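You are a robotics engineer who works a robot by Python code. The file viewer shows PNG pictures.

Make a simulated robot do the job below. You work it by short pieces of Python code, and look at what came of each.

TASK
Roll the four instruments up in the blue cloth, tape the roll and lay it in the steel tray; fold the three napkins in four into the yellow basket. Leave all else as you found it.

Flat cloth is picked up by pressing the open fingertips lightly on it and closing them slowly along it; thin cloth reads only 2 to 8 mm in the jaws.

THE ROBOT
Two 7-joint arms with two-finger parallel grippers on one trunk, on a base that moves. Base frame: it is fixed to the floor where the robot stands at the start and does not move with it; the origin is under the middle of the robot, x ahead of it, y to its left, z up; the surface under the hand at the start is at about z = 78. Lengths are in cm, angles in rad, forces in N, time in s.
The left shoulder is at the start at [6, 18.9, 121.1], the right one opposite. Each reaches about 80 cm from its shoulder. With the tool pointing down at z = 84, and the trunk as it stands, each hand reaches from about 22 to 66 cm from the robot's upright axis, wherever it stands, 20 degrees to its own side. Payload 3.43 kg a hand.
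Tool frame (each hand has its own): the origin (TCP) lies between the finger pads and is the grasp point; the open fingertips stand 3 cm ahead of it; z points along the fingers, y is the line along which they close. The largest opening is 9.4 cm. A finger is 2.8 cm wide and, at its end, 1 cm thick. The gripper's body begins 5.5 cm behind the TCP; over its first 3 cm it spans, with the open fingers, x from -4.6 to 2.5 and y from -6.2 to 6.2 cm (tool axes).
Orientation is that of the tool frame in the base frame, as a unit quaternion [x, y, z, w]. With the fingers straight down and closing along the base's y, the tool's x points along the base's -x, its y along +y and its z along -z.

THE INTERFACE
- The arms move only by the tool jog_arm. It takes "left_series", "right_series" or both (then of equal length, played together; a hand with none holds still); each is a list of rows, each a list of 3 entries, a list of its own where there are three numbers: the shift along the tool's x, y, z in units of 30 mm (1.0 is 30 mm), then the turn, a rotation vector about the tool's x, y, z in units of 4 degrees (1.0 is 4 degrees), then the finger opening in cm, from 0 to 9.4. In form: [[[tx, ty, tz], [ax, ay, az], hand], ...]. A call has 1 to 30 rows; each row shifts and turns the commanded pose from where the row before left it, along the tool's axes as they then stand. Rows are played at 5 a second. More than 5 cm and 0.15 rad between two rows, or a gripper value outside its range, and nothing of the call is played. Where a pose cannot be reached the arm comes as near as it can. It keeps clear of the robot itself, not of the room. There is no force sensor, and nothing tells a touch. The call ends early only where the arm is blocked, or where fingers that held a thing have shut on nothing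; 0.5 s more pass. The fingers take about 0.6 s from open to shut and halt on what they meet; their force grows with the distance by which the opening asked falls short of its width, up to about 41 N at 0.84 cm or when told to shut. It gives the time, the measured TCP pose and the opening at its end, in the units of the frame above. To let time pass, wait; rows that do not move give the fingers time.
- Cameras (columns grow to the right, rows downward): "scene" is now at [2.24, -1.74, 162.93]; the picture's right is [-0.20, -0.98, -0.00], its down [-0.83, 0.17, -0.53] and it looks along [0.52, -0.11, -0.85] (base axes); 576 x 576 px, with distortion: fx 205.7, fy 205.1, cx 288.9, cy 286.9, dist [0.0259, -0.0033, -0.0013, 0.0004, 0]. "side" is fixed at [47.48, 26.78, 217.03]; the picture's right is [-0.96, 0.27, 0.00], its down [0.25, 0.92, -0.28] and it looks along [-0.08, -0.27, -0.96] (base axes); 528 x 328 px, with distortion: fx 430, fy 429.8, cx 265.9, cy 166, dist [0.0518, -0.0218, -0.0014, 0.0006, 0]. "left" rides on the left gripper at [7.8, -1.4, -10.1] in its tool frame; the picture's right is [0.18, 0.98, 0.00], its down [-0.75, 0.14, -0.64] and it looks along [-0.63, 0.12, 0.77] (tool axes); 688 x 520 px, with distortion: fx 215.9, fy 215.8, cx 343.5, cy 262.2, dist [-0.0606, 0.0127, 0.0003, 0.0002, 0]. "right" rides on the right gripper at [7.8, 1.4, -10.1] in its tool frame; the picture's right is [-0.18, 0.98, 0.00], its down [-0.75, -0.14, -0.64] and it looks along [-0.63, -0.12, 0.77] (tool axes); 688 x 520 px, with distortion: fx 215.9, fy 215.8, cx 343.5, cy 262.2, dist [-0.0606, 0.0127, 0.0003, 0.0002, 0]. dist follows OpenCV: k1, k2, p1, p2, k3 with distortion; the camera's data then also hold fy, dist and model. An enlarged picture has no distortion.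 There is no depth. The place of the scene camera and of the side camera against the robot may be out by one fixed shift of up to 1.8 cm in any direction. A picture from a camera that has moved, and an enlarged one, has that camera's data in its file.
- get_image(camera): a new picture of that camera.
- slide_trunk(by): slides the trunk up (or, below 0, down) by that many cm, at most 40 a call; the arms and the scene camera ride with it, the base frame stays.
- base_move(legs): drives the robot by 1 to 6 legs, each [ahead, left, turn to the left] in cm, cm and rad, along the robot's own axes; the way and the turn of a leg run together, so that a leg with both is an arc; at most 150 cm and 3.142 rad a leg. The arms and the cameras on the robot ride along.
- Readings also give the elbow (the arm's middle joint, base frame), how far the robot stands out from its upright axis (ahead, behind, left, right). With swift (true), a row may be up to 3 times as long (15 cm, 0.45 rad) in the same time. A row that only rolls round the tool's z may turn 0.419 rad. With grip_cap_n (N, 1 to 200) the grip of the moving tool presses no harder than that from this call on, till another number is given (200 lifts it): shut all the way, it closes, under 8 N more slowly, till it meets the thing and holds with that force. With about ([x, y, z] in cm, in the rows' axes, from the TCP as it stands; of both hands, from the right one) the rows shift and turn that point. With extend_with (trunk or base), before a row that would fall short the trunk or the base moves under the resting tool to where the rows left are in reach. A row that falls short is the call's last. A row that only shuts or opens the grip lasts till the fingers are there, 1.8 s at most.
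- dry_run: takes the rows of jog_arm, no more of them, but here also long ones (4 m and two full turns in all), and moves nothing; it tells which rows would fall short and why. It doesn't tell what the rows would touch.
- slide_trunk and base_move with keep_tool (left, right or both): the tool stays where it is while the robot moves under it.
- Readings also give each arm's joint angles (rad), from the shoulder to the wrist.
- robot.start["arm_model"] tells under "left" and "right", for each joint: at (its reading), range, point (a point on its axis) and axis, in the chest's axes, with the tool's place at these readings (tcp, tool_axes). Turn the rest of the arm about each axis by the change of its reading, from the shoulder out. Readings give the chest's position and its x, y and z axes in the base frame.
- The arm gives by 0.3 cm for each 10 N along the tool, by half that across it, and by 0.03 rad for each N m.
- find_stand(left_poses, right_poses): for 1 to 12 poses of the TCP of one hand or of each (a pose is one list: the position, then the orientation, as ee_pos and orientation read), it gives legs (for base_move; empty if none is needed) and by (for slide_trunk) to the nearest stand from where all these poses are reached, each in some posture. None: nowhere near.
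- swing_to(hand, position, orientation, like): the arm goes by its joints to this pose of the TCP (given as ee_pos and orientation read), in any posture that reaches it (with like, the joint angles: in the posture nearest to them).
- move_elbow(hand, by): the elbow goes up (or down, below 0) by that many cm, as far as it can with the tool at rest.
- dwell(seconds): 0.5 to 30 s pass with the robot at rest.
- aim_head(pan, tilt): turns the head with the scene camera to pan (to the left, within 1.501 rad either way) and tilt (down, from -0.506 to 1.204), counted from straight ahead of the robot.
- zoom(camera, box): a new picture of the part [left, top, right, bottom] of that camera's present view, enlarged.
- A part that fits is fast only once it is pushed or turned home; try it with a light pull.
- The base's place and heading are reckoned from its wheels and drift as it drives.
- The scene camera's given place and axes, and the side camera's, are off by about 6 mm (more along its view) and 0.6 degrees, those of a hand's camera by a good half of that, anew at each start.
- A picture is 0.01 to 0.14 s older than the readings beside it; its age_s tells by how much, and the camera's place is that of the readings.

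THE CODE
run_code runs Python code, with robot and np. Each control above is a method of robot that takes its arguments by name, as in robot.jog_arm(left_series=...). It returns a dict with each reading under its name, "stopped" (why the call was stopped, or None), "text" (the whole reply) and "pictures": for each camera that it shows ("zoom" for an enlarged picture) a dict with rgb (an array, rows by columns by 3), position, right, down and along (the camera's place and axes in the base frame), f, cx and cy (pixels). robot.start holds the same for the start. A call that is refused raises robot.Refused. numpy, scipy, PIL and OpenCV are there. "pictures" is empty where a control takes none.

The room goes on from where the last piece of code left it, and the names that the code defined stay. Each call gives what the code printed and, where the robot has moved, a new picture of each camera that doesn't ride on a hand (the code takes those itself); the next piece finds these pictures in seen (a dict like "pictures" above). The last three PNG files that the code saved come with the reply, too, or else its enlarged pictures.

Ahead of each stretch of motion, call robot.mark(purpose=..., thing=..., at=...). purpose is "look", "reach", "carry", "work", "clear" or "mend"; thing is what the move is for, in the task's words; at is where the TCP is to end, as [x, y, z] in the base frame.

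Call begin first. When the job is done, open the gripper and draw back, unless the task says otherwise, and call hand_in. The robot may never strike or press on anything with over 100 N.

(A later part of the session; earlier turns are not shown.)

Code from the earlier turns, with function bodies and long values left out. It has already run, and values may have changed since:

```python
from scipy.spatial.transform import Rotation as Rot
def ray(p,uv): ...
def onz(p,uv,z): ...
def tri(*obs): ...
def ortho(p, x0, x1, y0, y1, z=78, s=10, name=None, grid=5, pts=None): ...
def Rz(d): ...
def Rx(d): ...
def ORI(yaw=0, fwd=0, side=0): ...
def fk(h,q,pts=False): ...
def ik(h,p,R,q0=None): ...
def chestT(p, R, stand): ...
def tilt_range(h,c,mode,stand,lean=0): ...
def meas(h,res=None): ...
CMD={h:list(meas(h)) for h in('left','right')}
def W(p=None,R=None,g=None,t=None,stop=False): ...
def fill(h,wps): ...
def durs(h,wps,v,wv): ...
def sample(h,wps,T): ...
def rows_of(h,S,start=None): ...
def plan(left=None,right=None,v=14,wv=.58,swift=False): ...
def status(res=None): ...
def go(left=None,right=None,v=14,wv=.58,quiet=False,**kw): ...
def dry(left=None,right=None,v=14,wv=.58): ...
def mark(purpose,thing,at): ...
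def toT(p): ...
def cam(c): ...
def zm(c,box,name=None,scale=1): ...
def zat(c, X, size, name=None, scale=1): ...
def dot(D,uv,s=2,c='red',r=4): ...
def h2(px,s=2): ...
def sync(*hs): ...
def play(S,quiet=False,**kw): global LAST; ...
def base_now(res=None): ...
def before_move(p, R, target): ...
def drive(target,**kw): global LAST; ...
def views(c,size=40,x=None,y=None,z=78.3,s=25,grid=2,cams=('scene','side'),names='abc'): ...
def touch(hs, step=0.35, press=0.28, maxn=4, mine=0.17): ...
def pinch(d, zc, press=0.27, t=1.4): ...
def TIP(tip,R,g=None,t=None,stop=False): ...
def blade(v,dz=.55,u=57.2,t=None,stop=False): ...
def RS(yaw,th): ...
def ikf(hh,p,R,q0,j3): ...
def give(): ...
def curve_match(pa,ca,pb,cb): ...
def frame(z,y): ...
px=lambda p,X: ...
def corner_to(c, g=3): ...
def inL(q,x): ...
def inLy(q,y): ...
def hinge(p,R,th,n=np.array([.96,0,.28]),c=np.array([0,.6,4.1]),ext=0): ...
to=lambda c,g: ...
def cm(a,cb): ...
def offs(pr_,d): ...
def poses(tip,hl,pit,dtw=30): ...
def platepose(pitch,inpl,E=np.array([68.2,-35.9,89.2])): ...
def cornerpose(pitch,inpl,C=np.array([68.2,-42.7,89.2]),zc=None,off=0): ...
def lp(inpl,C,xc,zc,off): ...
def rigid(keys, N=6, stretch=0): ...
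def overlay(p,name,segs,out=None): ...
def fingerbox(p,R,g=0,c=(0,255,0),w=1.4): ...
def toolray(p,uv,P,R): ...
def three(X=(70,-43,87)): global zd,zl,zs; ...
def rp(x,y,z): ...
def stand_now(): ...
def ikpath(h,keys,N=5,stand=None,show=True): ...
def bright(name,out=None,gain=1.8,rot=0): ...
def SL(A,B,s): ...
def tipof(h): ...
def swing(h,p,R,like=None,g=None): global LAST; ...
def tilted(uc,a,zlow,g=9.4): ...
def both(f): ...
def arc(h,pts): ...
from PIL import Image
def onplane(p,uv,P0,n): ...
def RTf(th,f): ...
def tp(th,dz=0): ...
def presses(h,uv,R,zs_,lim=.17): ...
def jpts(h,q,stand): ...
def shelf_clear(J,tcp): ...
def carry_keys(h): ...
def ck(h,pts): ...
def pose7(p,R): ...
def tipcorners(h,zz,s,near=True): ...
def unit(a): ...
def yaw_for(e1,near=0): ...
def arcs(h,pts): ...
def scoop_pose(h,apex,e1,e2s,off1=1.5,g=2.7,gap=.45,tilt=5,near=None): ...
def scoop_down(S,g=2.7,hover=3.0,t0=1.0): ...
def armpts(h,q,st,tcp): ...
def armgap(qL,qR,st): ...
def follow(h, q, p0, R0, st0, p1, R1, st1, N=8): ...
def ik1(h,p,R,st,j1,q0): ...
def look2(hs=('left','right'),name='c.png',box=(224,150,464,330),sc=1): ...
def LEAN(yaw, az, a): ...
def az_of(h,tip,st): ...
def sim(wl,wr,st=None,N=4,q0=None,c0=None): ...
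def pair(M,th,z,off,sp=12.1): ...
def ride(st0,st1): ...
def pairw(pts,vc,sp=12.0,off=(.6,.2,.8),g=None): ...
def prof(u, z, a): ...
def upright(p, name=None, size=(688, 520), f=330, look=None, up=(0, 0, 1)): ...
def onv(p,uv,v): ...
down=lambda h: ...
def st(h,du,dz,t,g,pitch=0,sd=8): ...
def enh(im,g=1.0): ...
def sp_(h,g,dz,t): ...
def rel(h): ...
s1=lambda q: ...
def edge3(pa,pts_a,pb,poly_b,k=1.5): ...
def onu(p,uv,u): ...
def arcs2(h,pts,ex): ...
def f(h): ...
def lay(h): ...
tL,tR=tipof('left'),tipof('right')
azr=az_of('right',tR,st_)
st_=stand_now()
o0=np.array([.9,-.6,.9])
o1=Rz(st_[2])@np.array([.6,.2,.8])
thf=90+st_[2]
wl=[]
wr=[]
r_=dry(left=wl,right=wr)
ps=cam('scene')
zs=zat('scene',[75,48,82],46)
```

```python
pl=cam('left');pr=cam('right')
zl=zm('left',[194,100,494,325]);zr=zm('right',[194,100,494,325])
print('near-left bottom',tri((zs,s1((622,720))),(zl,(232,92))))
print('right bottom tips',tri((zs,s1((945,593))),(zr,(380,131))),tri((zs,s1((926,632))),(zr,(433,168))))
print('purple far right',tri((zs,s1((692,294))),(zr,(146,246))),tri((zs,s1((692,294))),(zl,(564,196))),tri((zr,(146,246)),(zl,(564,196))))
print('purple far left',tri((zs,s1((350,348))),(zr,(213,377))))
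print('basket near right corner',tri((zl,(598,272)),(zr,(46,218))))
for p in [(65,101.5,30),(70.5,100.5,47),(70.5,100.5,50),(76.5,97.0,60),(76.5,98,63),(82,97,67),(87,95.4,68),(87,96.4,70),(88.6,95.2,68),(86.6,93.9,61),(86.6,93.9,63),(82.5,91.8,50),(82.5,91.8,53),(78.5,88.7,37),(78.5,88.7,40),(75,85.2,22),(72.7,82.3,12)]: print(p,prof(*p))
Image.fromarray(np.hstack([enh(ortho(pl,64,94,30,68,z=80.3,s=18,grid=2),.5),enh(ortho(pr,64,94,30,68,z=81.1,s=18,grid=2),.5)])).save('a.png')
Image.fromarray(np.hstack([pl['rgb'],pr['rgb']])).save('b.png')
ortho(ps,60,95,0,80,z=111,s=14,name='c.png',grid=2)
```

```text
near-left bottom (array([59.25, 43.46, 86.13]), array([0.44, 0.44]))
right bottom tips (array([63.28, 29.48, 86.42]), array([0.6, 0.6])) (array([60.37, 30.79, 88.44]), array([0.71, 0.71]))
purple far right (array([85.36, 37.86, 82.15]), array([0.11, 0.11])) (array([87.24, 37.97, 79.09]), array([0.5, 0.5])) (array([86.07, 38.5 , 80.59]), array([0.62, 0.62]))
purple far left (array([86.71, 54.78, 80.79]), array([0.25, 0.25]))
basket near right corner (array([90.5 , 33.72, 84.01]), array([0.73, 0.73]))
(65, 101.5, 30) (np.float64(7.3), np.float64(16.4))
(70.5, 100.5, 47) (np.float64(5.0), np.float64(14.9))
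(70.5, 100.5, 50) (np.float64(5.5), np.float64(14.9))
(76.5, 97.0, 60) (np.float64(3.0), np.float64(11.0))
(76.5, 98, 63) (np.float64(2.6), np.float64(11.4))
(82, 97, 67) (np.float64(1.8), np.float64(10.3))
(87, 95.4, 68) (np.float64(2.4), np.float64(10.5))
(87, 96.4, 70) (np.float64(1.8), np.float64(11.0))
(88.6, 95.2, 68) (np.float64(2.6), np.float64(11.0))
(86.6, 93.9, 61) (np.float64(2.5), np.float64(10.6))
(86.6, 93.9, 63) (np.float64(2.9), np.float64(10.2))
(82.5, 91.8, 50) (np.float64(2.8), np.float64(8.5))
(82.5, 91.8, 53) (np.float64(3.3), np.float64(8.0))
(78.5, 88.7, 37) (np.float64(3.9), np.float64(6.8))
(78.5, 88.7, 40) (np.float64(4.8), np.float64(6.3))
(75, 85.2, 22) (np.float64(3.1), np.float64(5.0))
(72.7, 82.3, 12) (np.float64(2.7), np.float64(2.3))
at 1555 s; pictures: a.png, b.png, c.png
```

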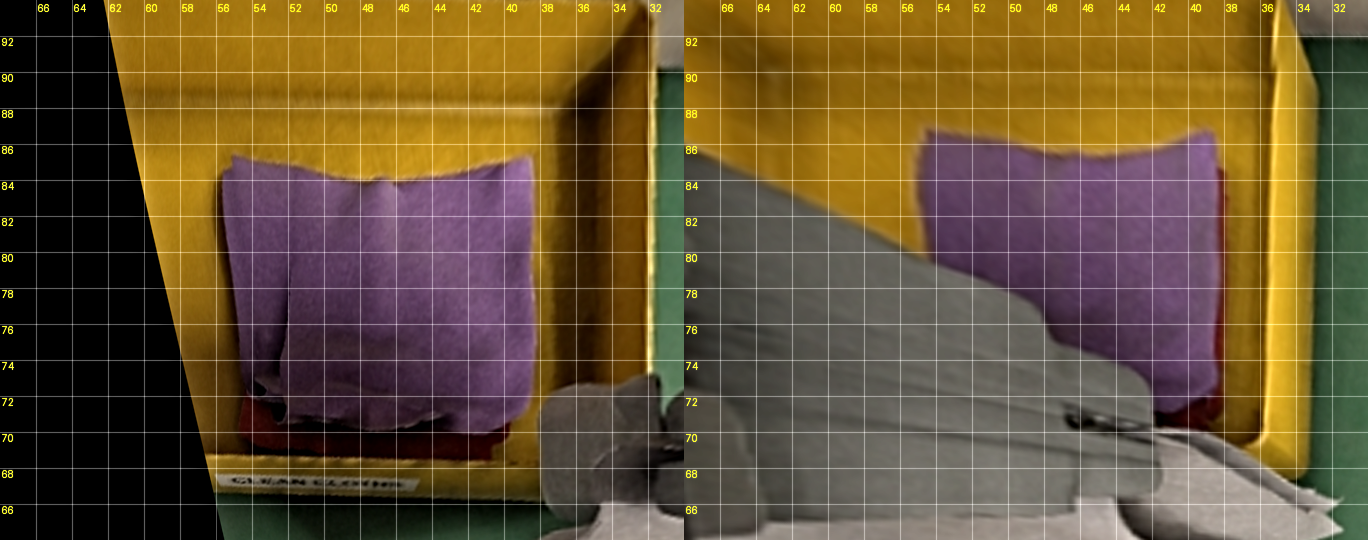

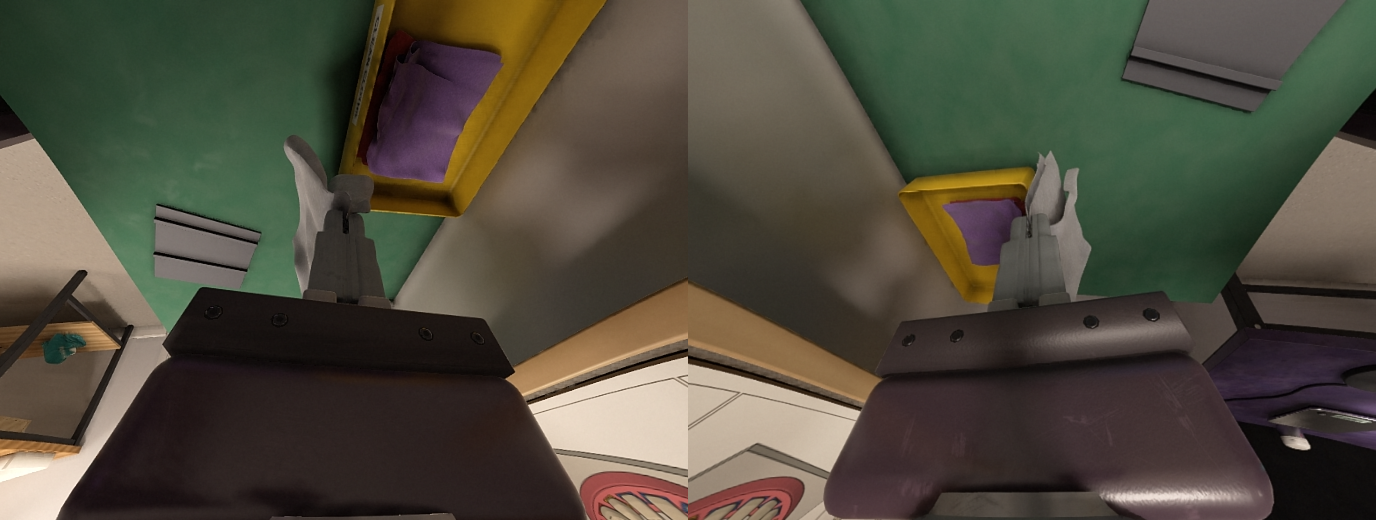

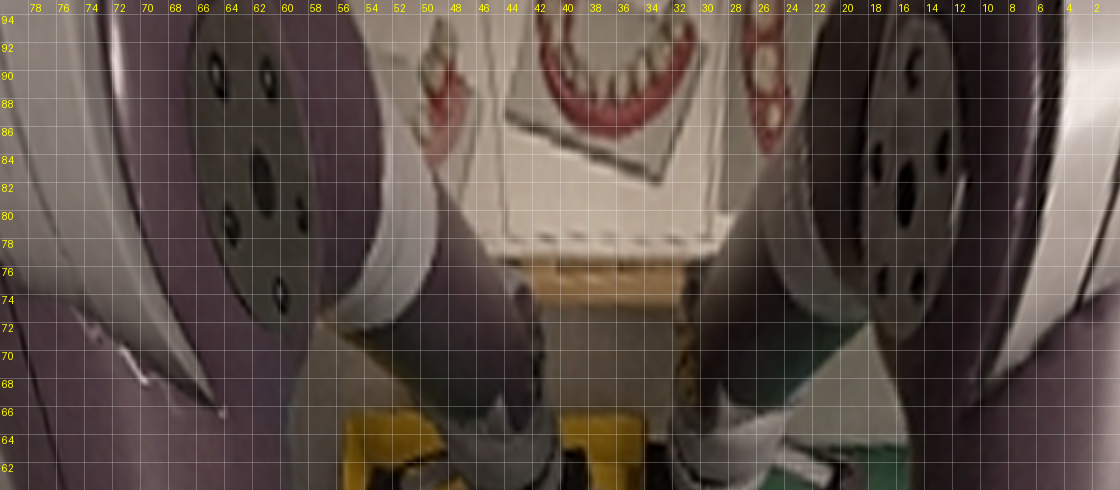

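```python
def line_uz(p,uv):
    r=ray(p,uv)[0];return np.array(p['position'])[[0,2]],r[[0,2]]
def inter(a,b):
    t=np.linalg.solve(np.c_[a[1],-b[1]],b[0]-a[0]);return (a[0]+t[0]*a[1]).round(1)
sc=(np.array(ps['position'])[[0,2]],np.array([73.3,111])-np.array(ps['position'])[[0,2]])
for p,q in ((pl,(686,282)),(pl,(600,324)),(pl,(520,371)),(pr,(2,284)),(pr,(100,330)),(pr,(185,378))): print(inter(sc,line_uz(p,q)))
pin=[(65,101.6,30,3,1.0),(70.5,101.2,49,7,1.0),(76.5,97.9,63,7,.8),(81.5,96.4,68,7,.6),(87,95.9,70,7,.8)]
for p in pin: print(p,prof(*p[:3]))
wl,wr=pairw(pin,46.8,sp=11.9);wl[0],wr[0]=[x[0] for x in pairw(pin[:1],42.5,sp=11.9)]
sim(wl,wr);r_=dry(left=wl,right=wr)
```

```text
[ 74.7 109.8]
[ 74.6 109.9]
[ 74.2 110.2]
[ 73.6 110.8]
[ 73.6 110.7]
[ 73.4 110.9]
(65, 101.6, 30, 3, 1.0) (np.float64(7.3), np.float64(16.5))
(70.5, 101.2, 49, 7, 1.0) (np.float64(5.3), np.float64(15.6))
(76.5, 97.9, 63, 7, 0.8) (np.float64(2.7), np.float64(11.3))
(81.5, 96.4, 68, 7, 0.6) (np.float64(2.8), np.float64(9.4))
(87, 95.9, 70, 7, 0.8) (np.float64(2.3), np.float64(10.5))
L [-0.22  0.26  0.71  1.6  -1.15  0.18 -0.23] 0.0 R [-0.46  0.5   0.37  1.65 -0.96  0.22 -0.22] 0.0 gap 2.6 shelf [np.float64(11.4), np.float64(10.5)]
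L [-0.15 -0.07  1.62  0.85 -1.93  0.25  0.46] 0.0 R [-0.52  0.24  1.31  0.8  -1.66  0.27  0.45] 0.0 gap 2.6 shelf [np.float64(8.3), np.float64(7.3)]
L [-0.14  0.33  1.61  0.51 -2.57  0.46  1.12] 0.0 R [-0.49  0.58  1.51  0.15 -2.08  0.36  0.76] 0.0 gap 2.6 shelf [np.float64(9.0), np.float64(8.1)]
L [-0.12  0.67  1.42  0.32 -2.63  0.5   1.16] 0.0 R [-0.45  0.91  1.23  0.07 -2.25  0.38  0.88] 0.0 gap 2.6 shelf [np.float64(9.2), np.float64(8.2)]
L [-0.11  0.98  1.1   0.23 -2.58  0.43  1.09] 0.0 R [-0.41  1.24  0.79  0.1  -2.21  0.33  0.81] 0.0 gap 2.6 shelf [np.float64(8.2), np.float64(7.2)]
21 rows; every row is in reach
at 1555 s; pictures: scene, side
```

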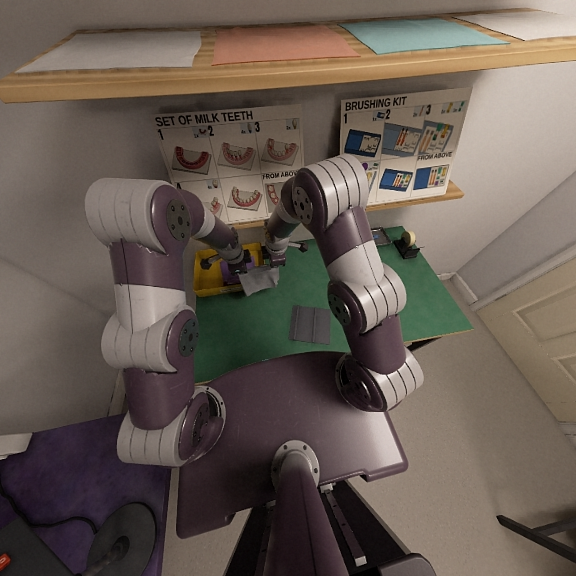

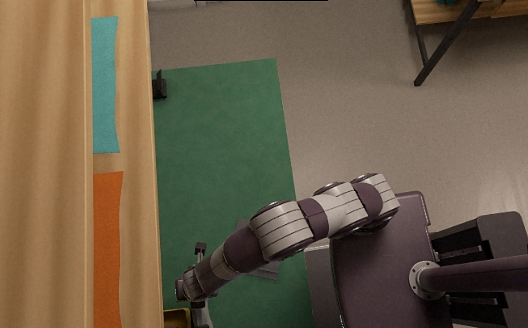

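```python
pin=[(65,101.6,30,3,1.0),(70.5,101.2,49,7,1.0),(76.5,97.9,63,7,.8),(81.5,96.6,68,7,.6),(86.6,96.1,70,7,.8)]
wl,wr=pairw(pin,46.8,sp=11.9);wl[0],wr[0]=[x[0] for x in pairw(pin[:1],42.5,sp=11.9)]
r_=dry(left=wl,right=wr);assert 'every row' in r_['text']
mark('carry','grey napkin',[84,47,97])
go(left=wl,right=wr)
pl=cam('left');pr=cam('right')
Image.fromarray(np.hstack([pl['rgb'],pr['rgb']])).save('b.png')
Image.fromarray(np.hstack([enh(upright(pl,look=[85,52,86],f=450),.5),enh(upright(pr,look=[85,42,86],f=450),.5)])).save('a.png')
```

```text
21 rows; every row is in reach
l p [83.78 52.49 97.1 ] err [-0.02  0.11 -0.02] aerr 0.006 g 0.2 q [-0.1   0.92  1.1   0.33 -2.66  0.47  1.17] elb [ 43.  52. 121.]
r p [84.3  40.91 98.01] err [-0.11  0.23  0.09] aerr 0.002 g 0.23 q [-0.42  1.18  0.57  0.56 -2.49  0.46  1.12] elb [ 44.  29. 121.]
t 1559.4 stopped None base [16.58, 34.23, -0.138] chest [16.63, 34.15, 121.01]
at 1560 s; pictures: scene, side, b.png, a.png
```

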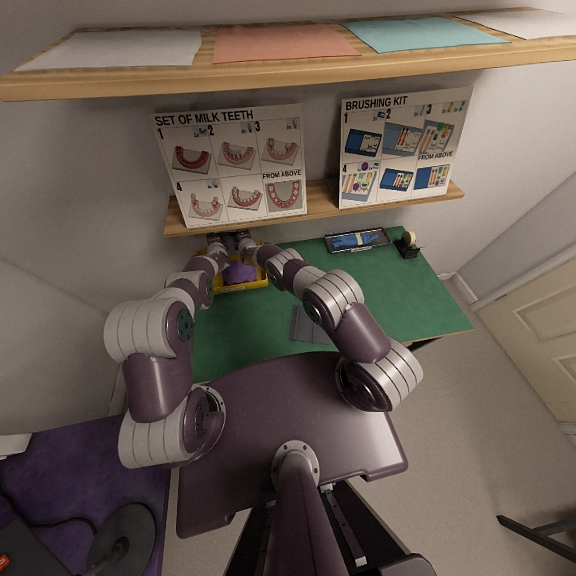

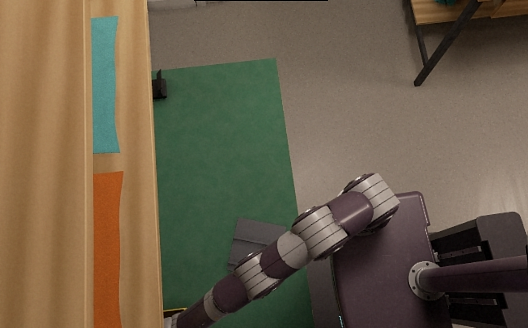

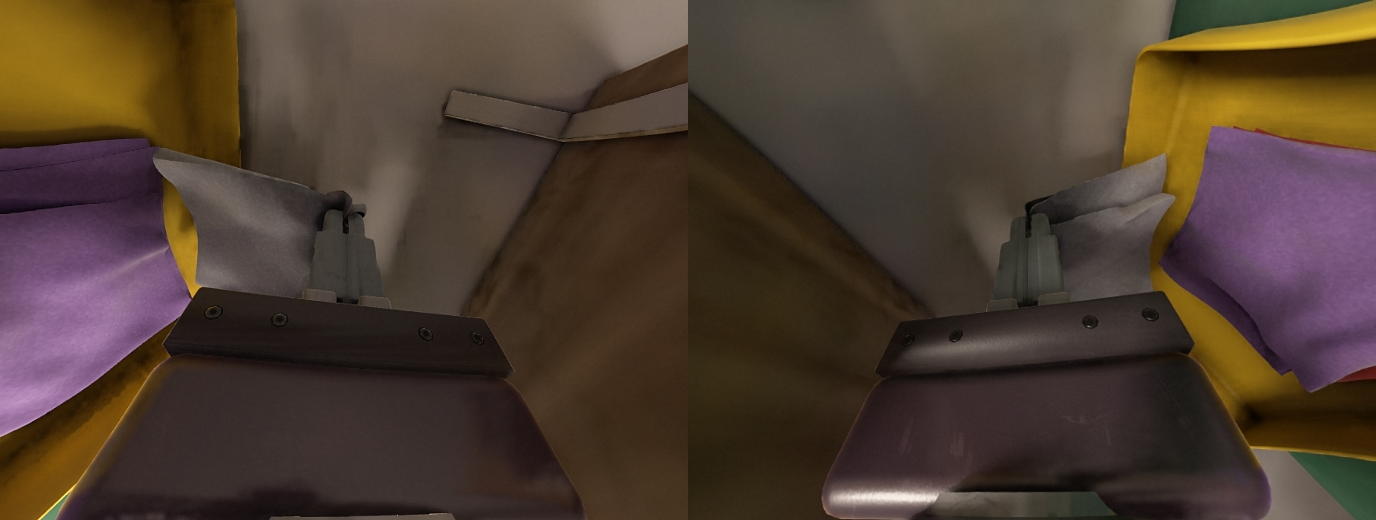

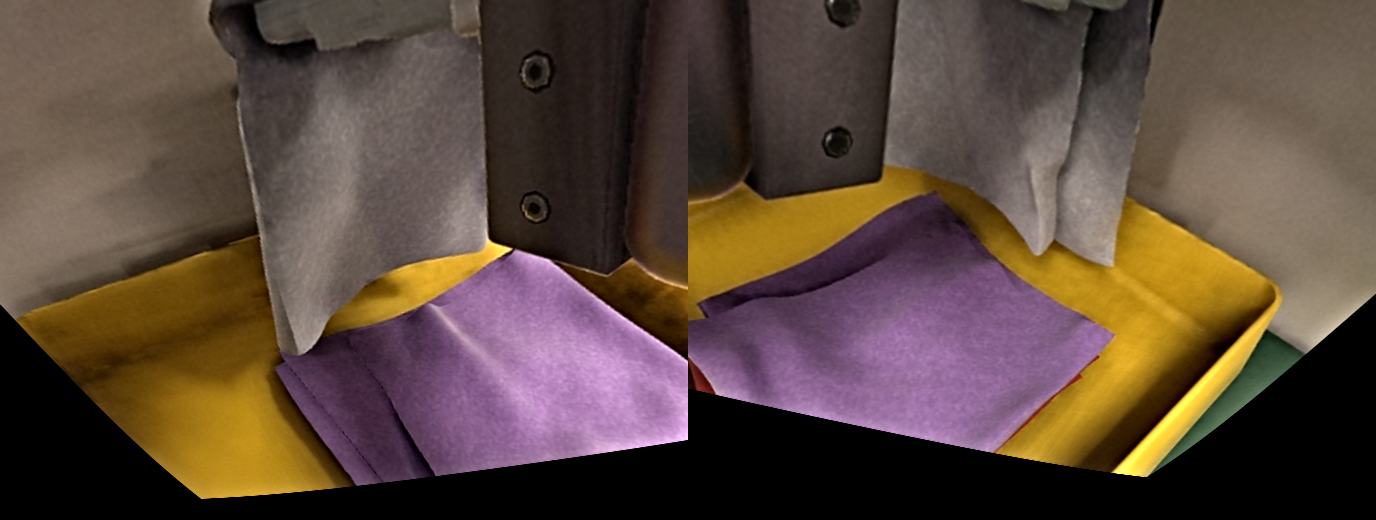

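```python
pdr=[(88.4,94.7,69,7,.6),(86.2,93.3,62,7,.6),(82.3,91.4,51,7,.7),(78.5,88.5,38,7,.8)]
for p in pdr: print(p,prof(*p[:3]))
wl,wr=pairw(pdr,46.8,sp=11.9)
r_=dry(left=wl,right=wr);assert 'every row' in r_['text']
mark('carry','grey napkin',[72.3,47,85.3])
go(left=wl,right=wr)
pl=cam('left');pr=cam('right')
look2(box=(214,100,474,295),name='b.png')
Image.fromarray(np.hstack([enh(upright(pl,look=[83,52,83],f=480),.5),enh(upright(pr,look=[83,42,83],f=480),.5)])).save('a.png')
```

```text
(88.4, 94.7, 69, 7, 0.6) (np.float64(3.3), np.float64(10.2))
(86.2, 93.3, 62, 7, 0.6) (np.float64(3.3), np.float64(9.6))
(82.3, 91.4, 51, 7, 0.7) (np.float64(3.4), np.float64(7.9))
(78.5, 88.5, 38, 7, 0.8) (np.float64(4.4), np.float64(6.5))
14 rows; every row is in reach
l p [76.67 52.46 90.85] err [0.   0.07 0.  ] aerr 0.002 g 0.2 q [-0.11  0.95  0.56  1.06 -1.97  0.2   0.49] elb [ 46.  52. 128.]
r p [77.2  40.83 91.73] err [-0.07  0.14  0.08] aerr 0.004 g 0.2 q [-0.42  1.35 -0.13  1.24 -1.44  0.14  0.2 ] elb [ 46.  30. 127.]
t 1563.8 stopped None base [16.58, 34.23, -0.138] chest [16.64, 34.15, 121.01]
at 1564 s; pictures: scene, side, b.png, a.png
```

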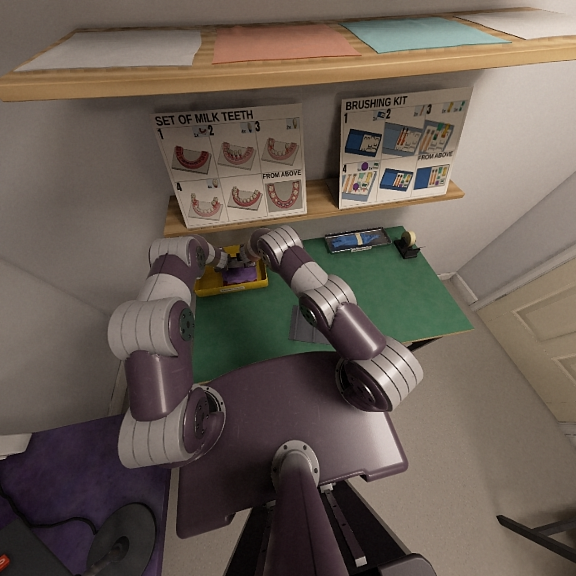

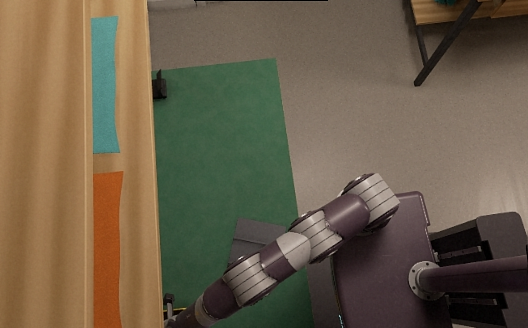

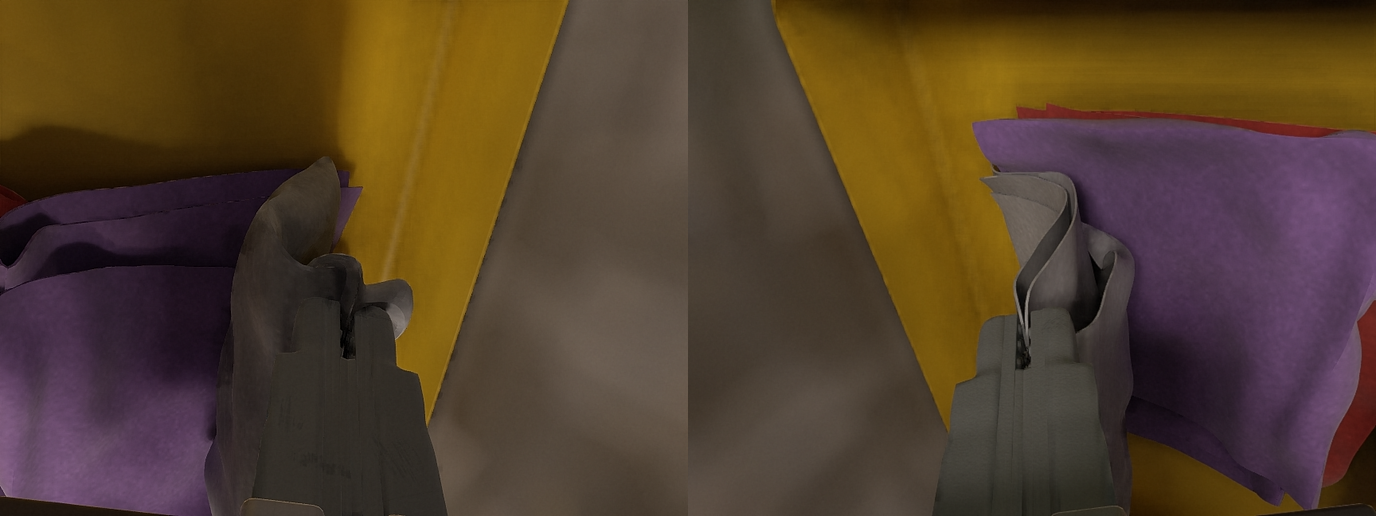

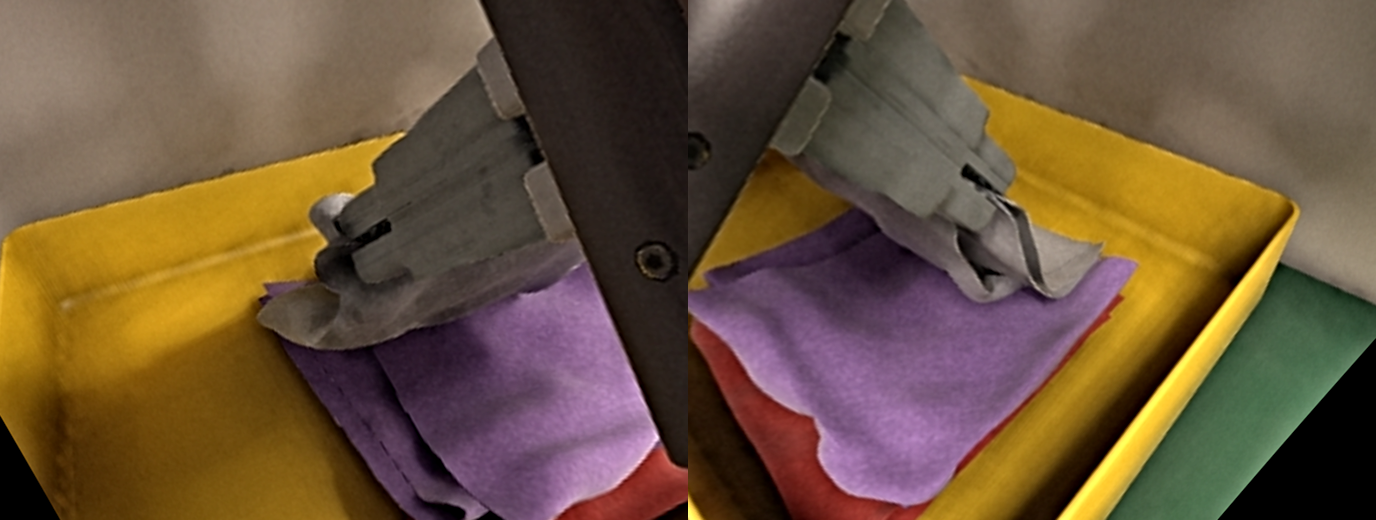

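```python
pdr=[(75,85.1,23,7,.8),(72.5,82.3,12,7,.8)]
for p in pdr: print(p,prof(*p[:3]))
wl,wr=pairw(pdr,46.7,sp=11.9)
r_=dry(left=wl,right=wr);assert 'every row' in r_['text']
go(left=wl,right=wr)
pl=cam('left');pr=cam('right')
a=robot.zoom(camera='left',box=[284,120,524,300])['pictures']['zoom']['rgb'];b=robot.zoom(camera='right',box=[164,120,404,300])['pictures']['zoom']['rgb']
Image.fromarray(np.hstack([enh(a,.7),enh(b,.7)])).save('b.png')
Image.fromarray(np.hstack([enh(ortho(pl,64,94,34,62,z=81,s=24,grid=2),.5),enh(ortho(pr,64,94,34,62,z=81.6,s=24,grid=2),.5)])).save('a.png')
Image.fromarray(enh(zat('scene',[78,47,81],30)['rgb'],.5)).resize((1000,1000),Image.LANCZOS).save('c.png')
```

```text
(75, 85.1, 23, 7, 0.8) (np.float64(3.5), np.float64(4.9))
(72.5, 82.3, 12, 7, 0.8) (np.float64(2.8), np.float64(2.1))
8 rows; every row is in reach
l p [71.84 52.35 85.19] err [-0.04  0.07 -0.02] aerr 0.006 g 0.2 q [-0.1   1.42 -0.2   1.31 -0.34  0.43 -1.16] elb [ 49.  52. 126.]
r p [72.37 40.7  86.13] err [-0.11  0.12  0.12] aerr 0.007 g 0.2 q [-0.39  1.57 -0.25  0.98  0.06  0.6  -1.24] elb [ 47.  29. 122.]
t 1565.9 stopped None base [16.58, 34.23, -0.138] chest [16.67, 34.14, 121.01]
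at 1566 s; pictures: scene, side, b.png, a.png, c.png
```

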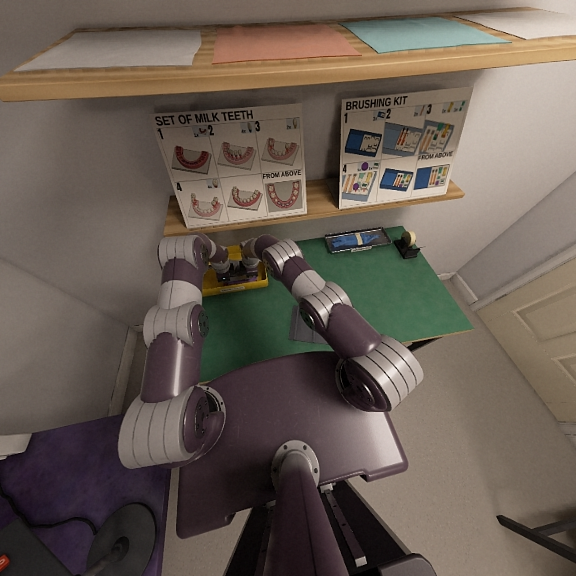

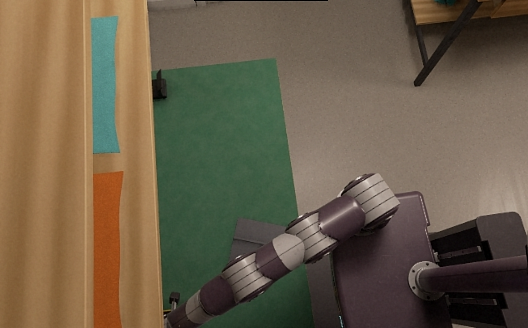

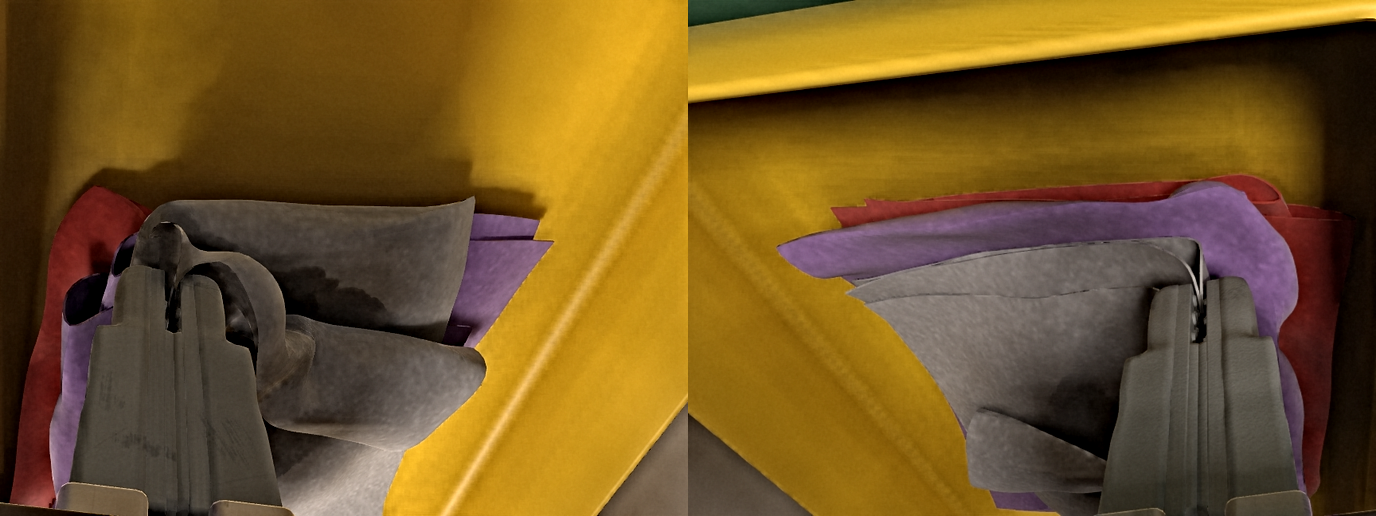

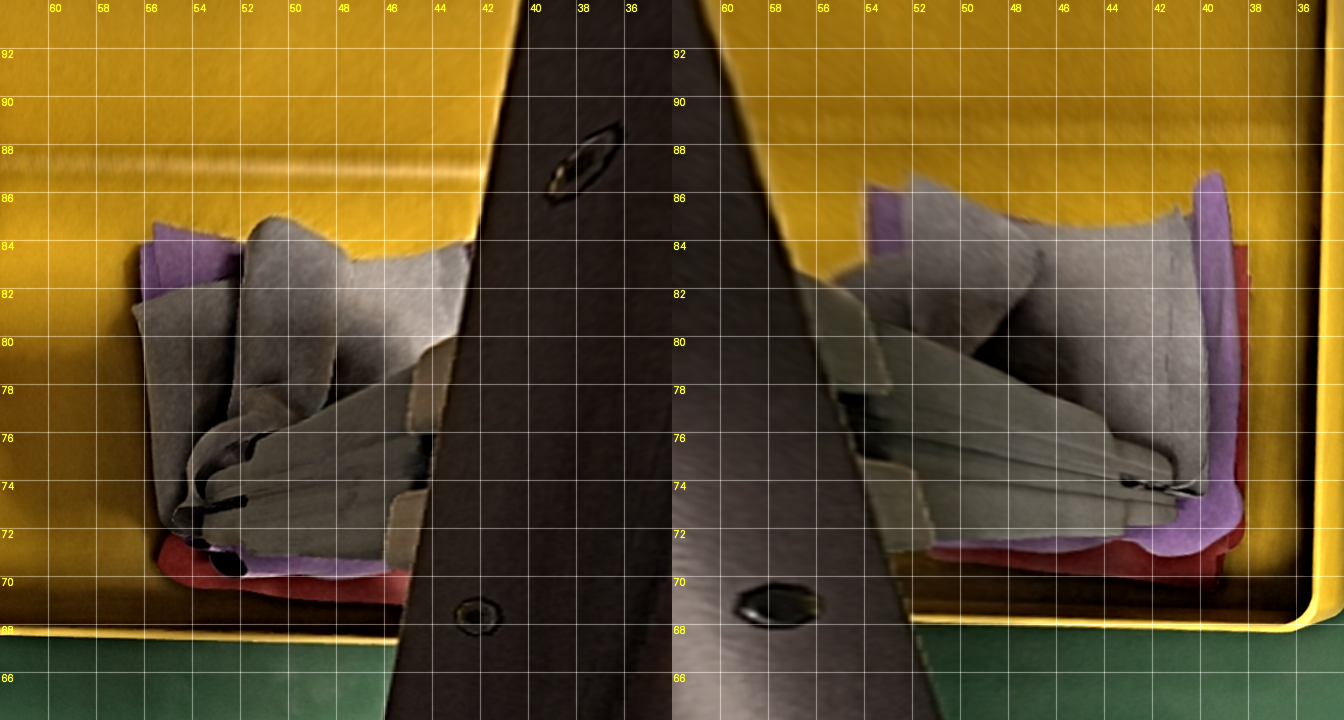

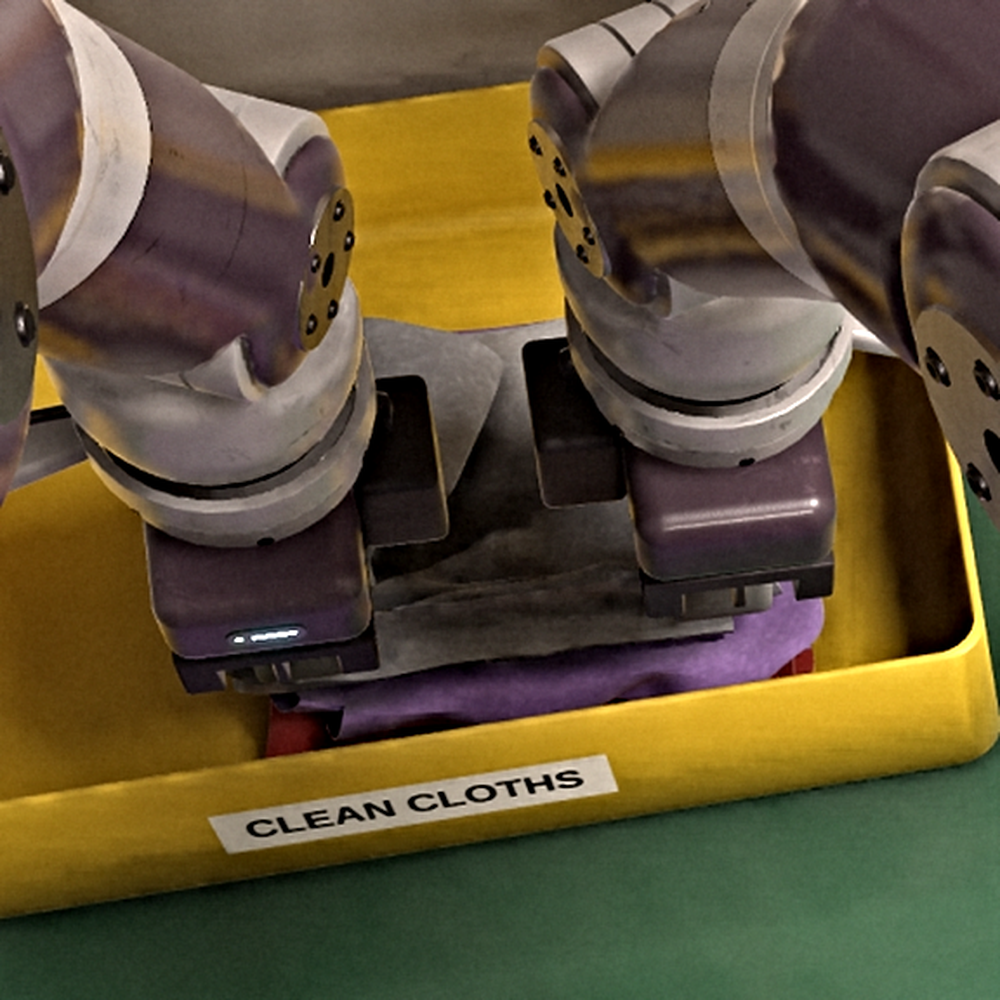

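```python
mark('clear','grey napkin',[71,47,91])
wl,wr=pairw([(72.0,82.2,12,7,.6)],46.7,sp=11.9,g=1.8)
a,b=pairw([(71.2,82.9,10,7,.6),(71.0,85,10,7,.5),(71.3,87.8,15,7,.6)],46.7,sp=11.9,g=1.8);wl+=a;wr+=b
print([prof(*p) for p in[(72,82.2,12),(71.2,82.9,10),(71,85,10),(71.3,87.8,15)]])
r_=dry(left=wl,right=wr);assert 'every row' in r_['text']
go(left=wl,right=wr)
pl=cam('left');pr=cam('right')
zl=zm('left',[264,100,504,280]);zr=zm('right',[184,100,424,280])
Image.fromarray(np.hstack([enh(zl['rgb'],.7),enh(zr['rgb'],.7)])).save('b.png')
Image.fromarray(np.hstack([enh(ortho(pl,64,94,34,62,z=81,s=24,grid=2),.5),enh(ortho(pr,64,94,34,62,z=81.6,s=24,grid=2),.5)])).save('a.png')
zs=zat('scene',[78,47,81],30);Image.fromarray(enh(zs['rgb'],.5)).resize((1000,1000),Image.LANCZOS).save('c.png')
```

```text
[(np.float64(3.2), np.float64(1.6)), (np.float64(2.6), np.float64(1.2)), (np.float64(2.1), np.float64(1.7)), (np.float64(3.1), np.float64(3.4))]
12 rows; every row is in reach
l p [70.49 52.42 90.66] err [-0.03  0.13 -0.02] aerr 0.004 g 1.82 q [-0.1   1.22 -0.17  1.53 -0.44  0.35 -1.05] elb [ 48.  52. 131.]
r p [70.97 40.66 91.56] err [-0.16  0.08  0.08] aerr 0.004 g 1.82 q [-0.41  1.33 -0.21  1.26  0.02  0.47 -1.19] elb [ 46.  30. 129.]
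t 1569.0 stopped None base [16.58, 34.23, -0.138] chest [16.65, 34.16, 121.01]
at 1569 s; pictures: scene, side, b.png, a.png, c.png
```

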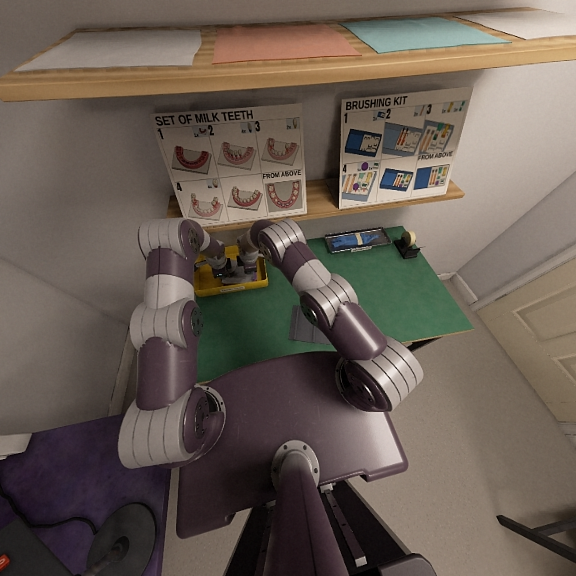

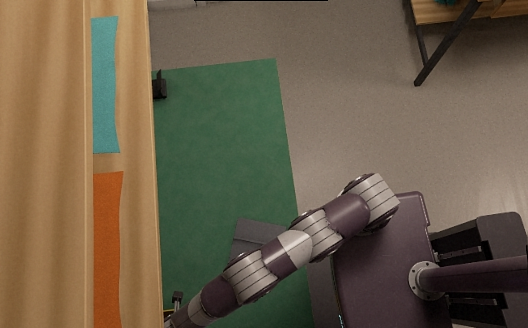

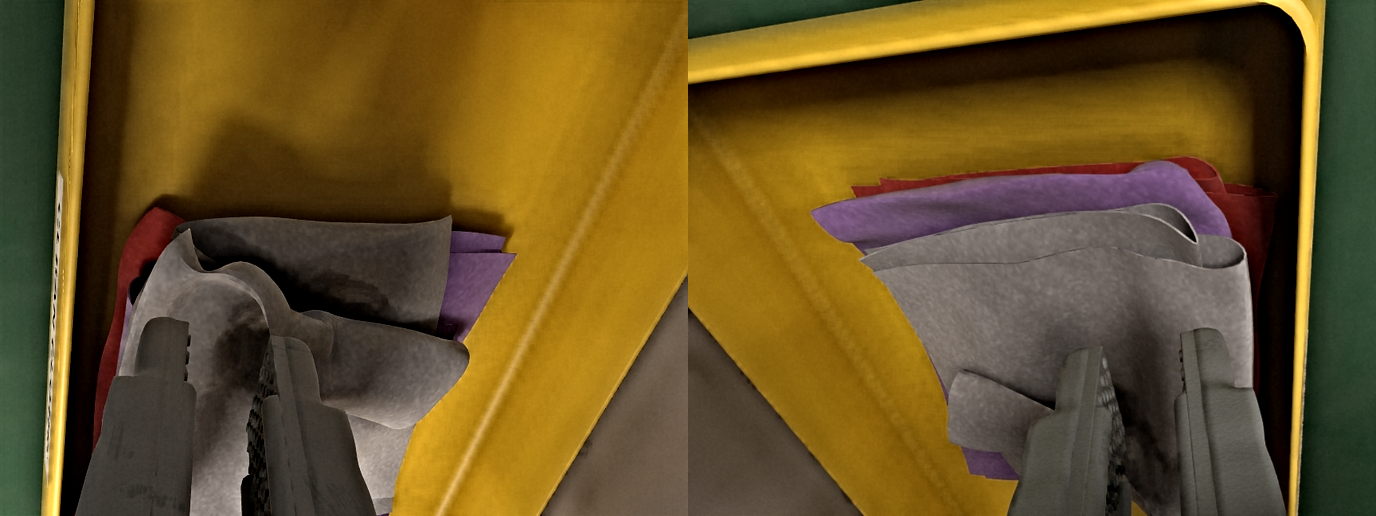

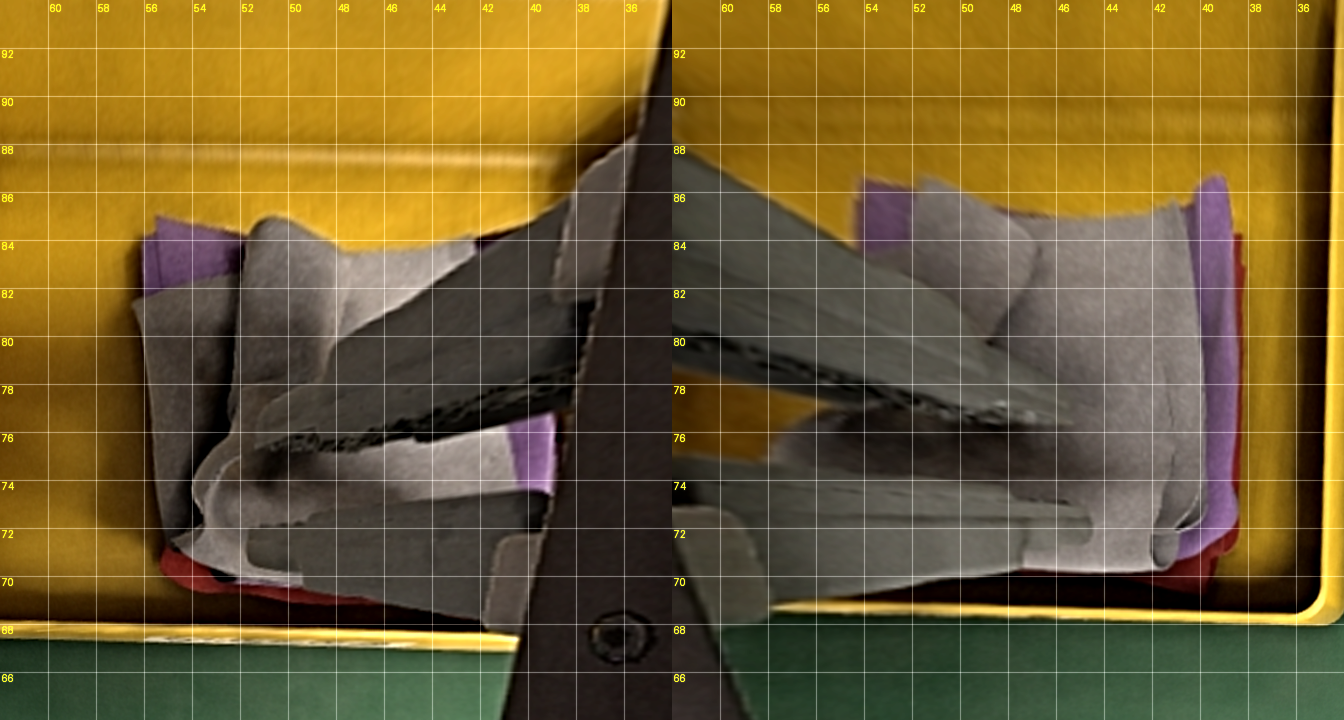

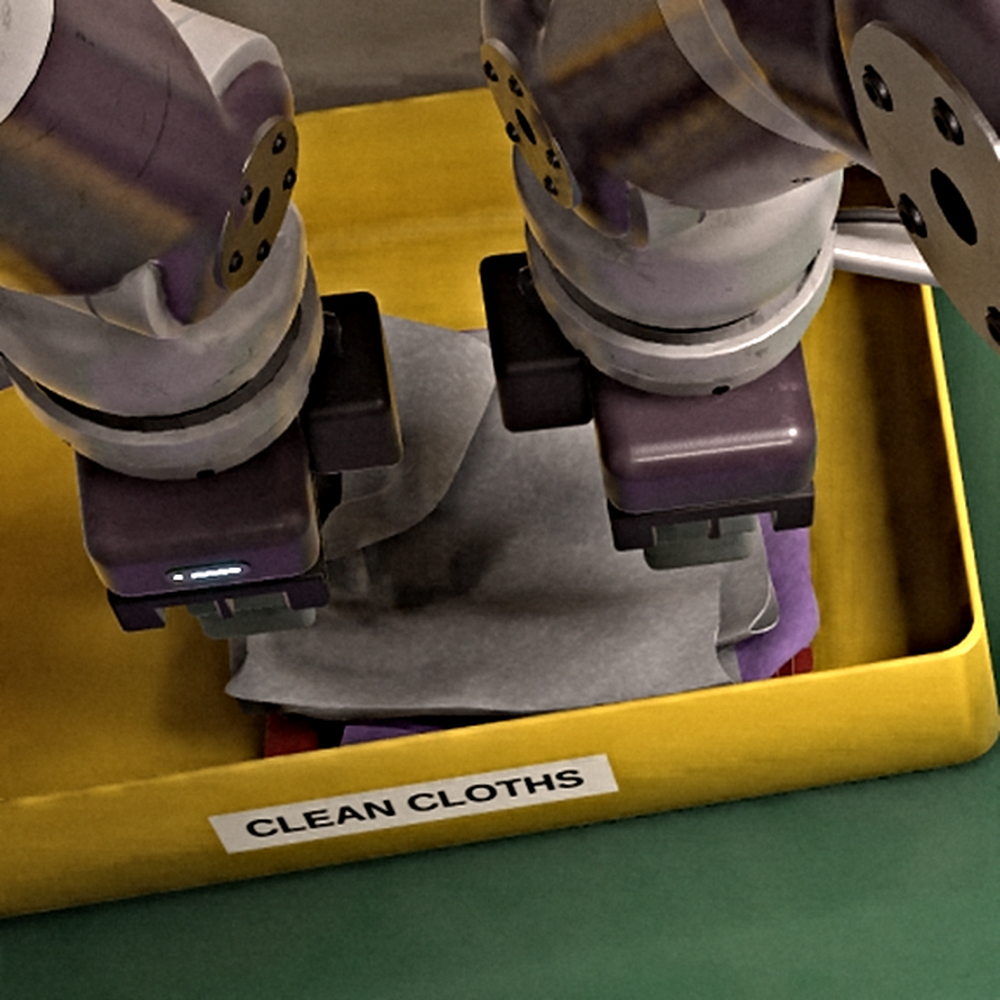

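```python
zr2=dict(zr);zr2['position']=zr['position']-np.array([.6,.2,.8])
print('free corner',tri((zl,(415,427)),(zr2,(275,370))),tri((zl,(415,427)),(zr2,(275,370)),(zs,s1((495,347)))))
print('fold far end',tri((zl,(466,350)),(zr2,(261,441))))
print('top far right corner',onz(zr2,(174,257),81))
print('free edge');edge3(zl,[(390,423),(360,413),(330,400)],zr2,[(275,370),(310,383),(340,395),(366,408)],k=1)
print('free edge scene');edge3(zs,[(283,215),(270,255),(250,292),(215,315),(190,322)],zl,[(415,427),(360,413),(325,398),(300,370),(275,335),(262,300),(240,275),(205,265)],k=1)
a=zm('left',[330,190,440,270]);b=zm('right',[250,200,340,280])
Image.fromarray(np.hstack([enh(a['rgb'],.9),enh(b['rgb'],.9)])).save('a.png')
print(tipof('left'),tipof('right'))
```

```text
free corner (array([83.81, 47.09, 80.27]), array([0.35, 0.35])) (array([83.99, 46.9 , 80.35]), array([0.22, 0.57, 0.48]))
fold far end (array([85.45, 51.08, 80.76]), array([0.43, 0.43]))
top far right corner [84.67336432 40.65558425 81.        ]
free edge
(390, 423) (array([82.76, 47.16, 80.29]), array([0., 0.]))
(360, 413) (array([80.7 , 47.83, 80.61]), array([0.02, 0.02]))
(330, 400) (array([78.87, 48.57, 80.91]), array([0.04, 0.04]))
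free edge scene
(283, 215) (array([83.89, 46.89, 79.89]), array([0.05, 0.05]))
(270, 255) (array([80.89, 47.69, 80.35]), array([0.02, 0.02]))
(250, 292) (array([78.35, 48.82, 80.73]), array([0.01, 0.01]))
(215, 315) (array([76.37, 50.47, 81.86]), array([0.02, 0.02]))
(190, 322) (array([75.24, 51.48, 83.09]), array([0.02, 0.02]))
[71.3  52.65 87.8 ] [71.9  40.95 88.6 ]
at 1569 s; pictures: a.png
```

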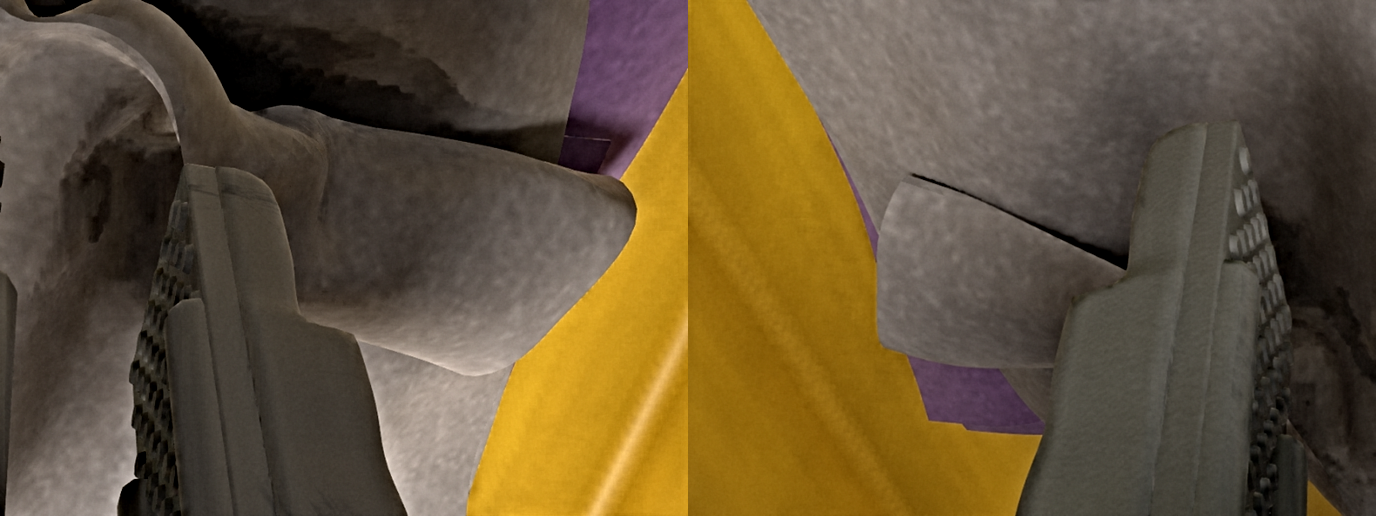

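```python
def LW(u,v,z,a,sd=7,g=None,t=None):
    R=ORI(-90,a);R=Rot.from_rotvec(np.radians(sd)*R[:,1]*np.sign(R[0,1])).as_matrix()@R
    return TIP([u,v,z],R,g,t=t)
path=[(71.5,51.5,87.8,16),(74.5,48,86.3,20),(77.4,46.8,83.2,23),(77.6,47,81.0,23),(77.8,50,81.0,23),(79.5,52.8,81.2,29),(81.3,55.5,81.5,34),(80.5,57,84.5,36),(72,56,90,22)]
for p in path: print(p,prof(p[0],p[2],p[3]))
wl=[LW(*p) for p in path]
wr=[TIP([67,35,92],ORI(90,14,-7),3),TIP([59,24,95],ORI(90,10,-7),5)]+[W()]*7
sim(wl,wr);r_=dry(left=wl,right=wr)
```

```text
(71.5, 51.5, 87.8, 16) (np.float64(3.3), np.float64(3.6))
(74.5, 48, 86.3, 20) (np.float64(2.4), np.float64(5.2))
(77.4, 46.8, 83.2, 23) (np.float64(2.4), np.float64(3.7))
(77.6, 47, 81.0, 23) (np.float64(4.3), np.float64(1.6))
(77.8, 50, 81.0, 23) (np.float64(4.2), np.float64(1.6))
(79.5, 52.8, 81.2, 29) (np.float64(5.0), np.float64(1.9))
(81.3, 55.5, 81.5, 34) (np.float64(5.5), np.float64(2.8))
(80.5, 57, 84.5, 36) (np.float64(4.4), np.float64(3.7))
(72, 56, 90, 22) (np.float64(3.1), np.float64(5.6))
L [-0.14  1.23 -0.17  1.51 -0.49  0.35 -0.98] 0.0 R [-0.44  1.12 -0.16  1.54 -0.44  0.51 -0.78] 0.0 gap 2.2 shelf [np.float64(8.0), np.float64(10.7)]
L [-0.2   1.34 -0.18  1.37 -0.56  0.36 -0.84] 0.0 R [-0.25  0.81 -0.07  2.   -0.55  0.31 -0.82] 0.0 gap 11.1 shelf [np.float64(7.1), np.float64(16.9)]
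L [-0.22  1.5  -0.21  1.16 -0.58  0.38 -0.82] 0.0 R [-0.25  0.81 -0.07  2.   -0.55  0.31 -0.82] 0.0 gap 10.0 shelf [np.float64(7.2), np.float64(16.9)]
L [-0.21  1.57 -0.21  1.08 -0.57  0.38 -0.84] 0.0 R [-0.25  0.81 -0.07  2.   -0.55  0.31 -0.82] 0.0 gap 10.2 shelf [np.float64(8.7), np.float64(16.9)]
L [-0.15  1.55 -0.2   1.11 -0.56  0.35 -0.89] 0.0 R [-0.25  0.81 -0.07  2.   -0.55  0.31 -0.82] 0.0 gap 12.5 shelf [np.float64(8.5), np.float64(16.9)]
L [-0.1   1.54 -0.17  1.14 -0.89  0.22 -0.6 ] 0.0 R [-0.25  0.81 -0.07  2.   -0.55  0.31 -0.82] 0.0 gap 14.6 shelf [np.float64(9.4), np.float64(16.9)]
L [-0.05  1.5  -0.05  1.06 -1.29  0.16 -0.24] 0.0 R [-0.25  0.81 -0.07  2.   -0.55  0.31 -0.82] 0.0 gap 16.7 shelf [np.float64(9.9), np.float64(16.9)]
L [-0.02  1.2   0.37  0.95 -1.6   0.13  0.04] 0.0 R [-0.25  0.81 -0.07  2.   -0.55  0.31 -0.82] 0.0 gap 17.8 shelf [np.float64(9.2), np.float64(16.9)]
L [-0.04  1.09 -0.05  1.59 -0.81  0.19 -0.73] 0.0 R [-0.25  0.81 -0.07  2.   -0.55  0.31 -0.82] 0.0 gap 17.6 shelf [np.float64(8.8), np.float64(16.9)]
24 rows; every row is in reach
at 1569 s; pictures: scene, side
```

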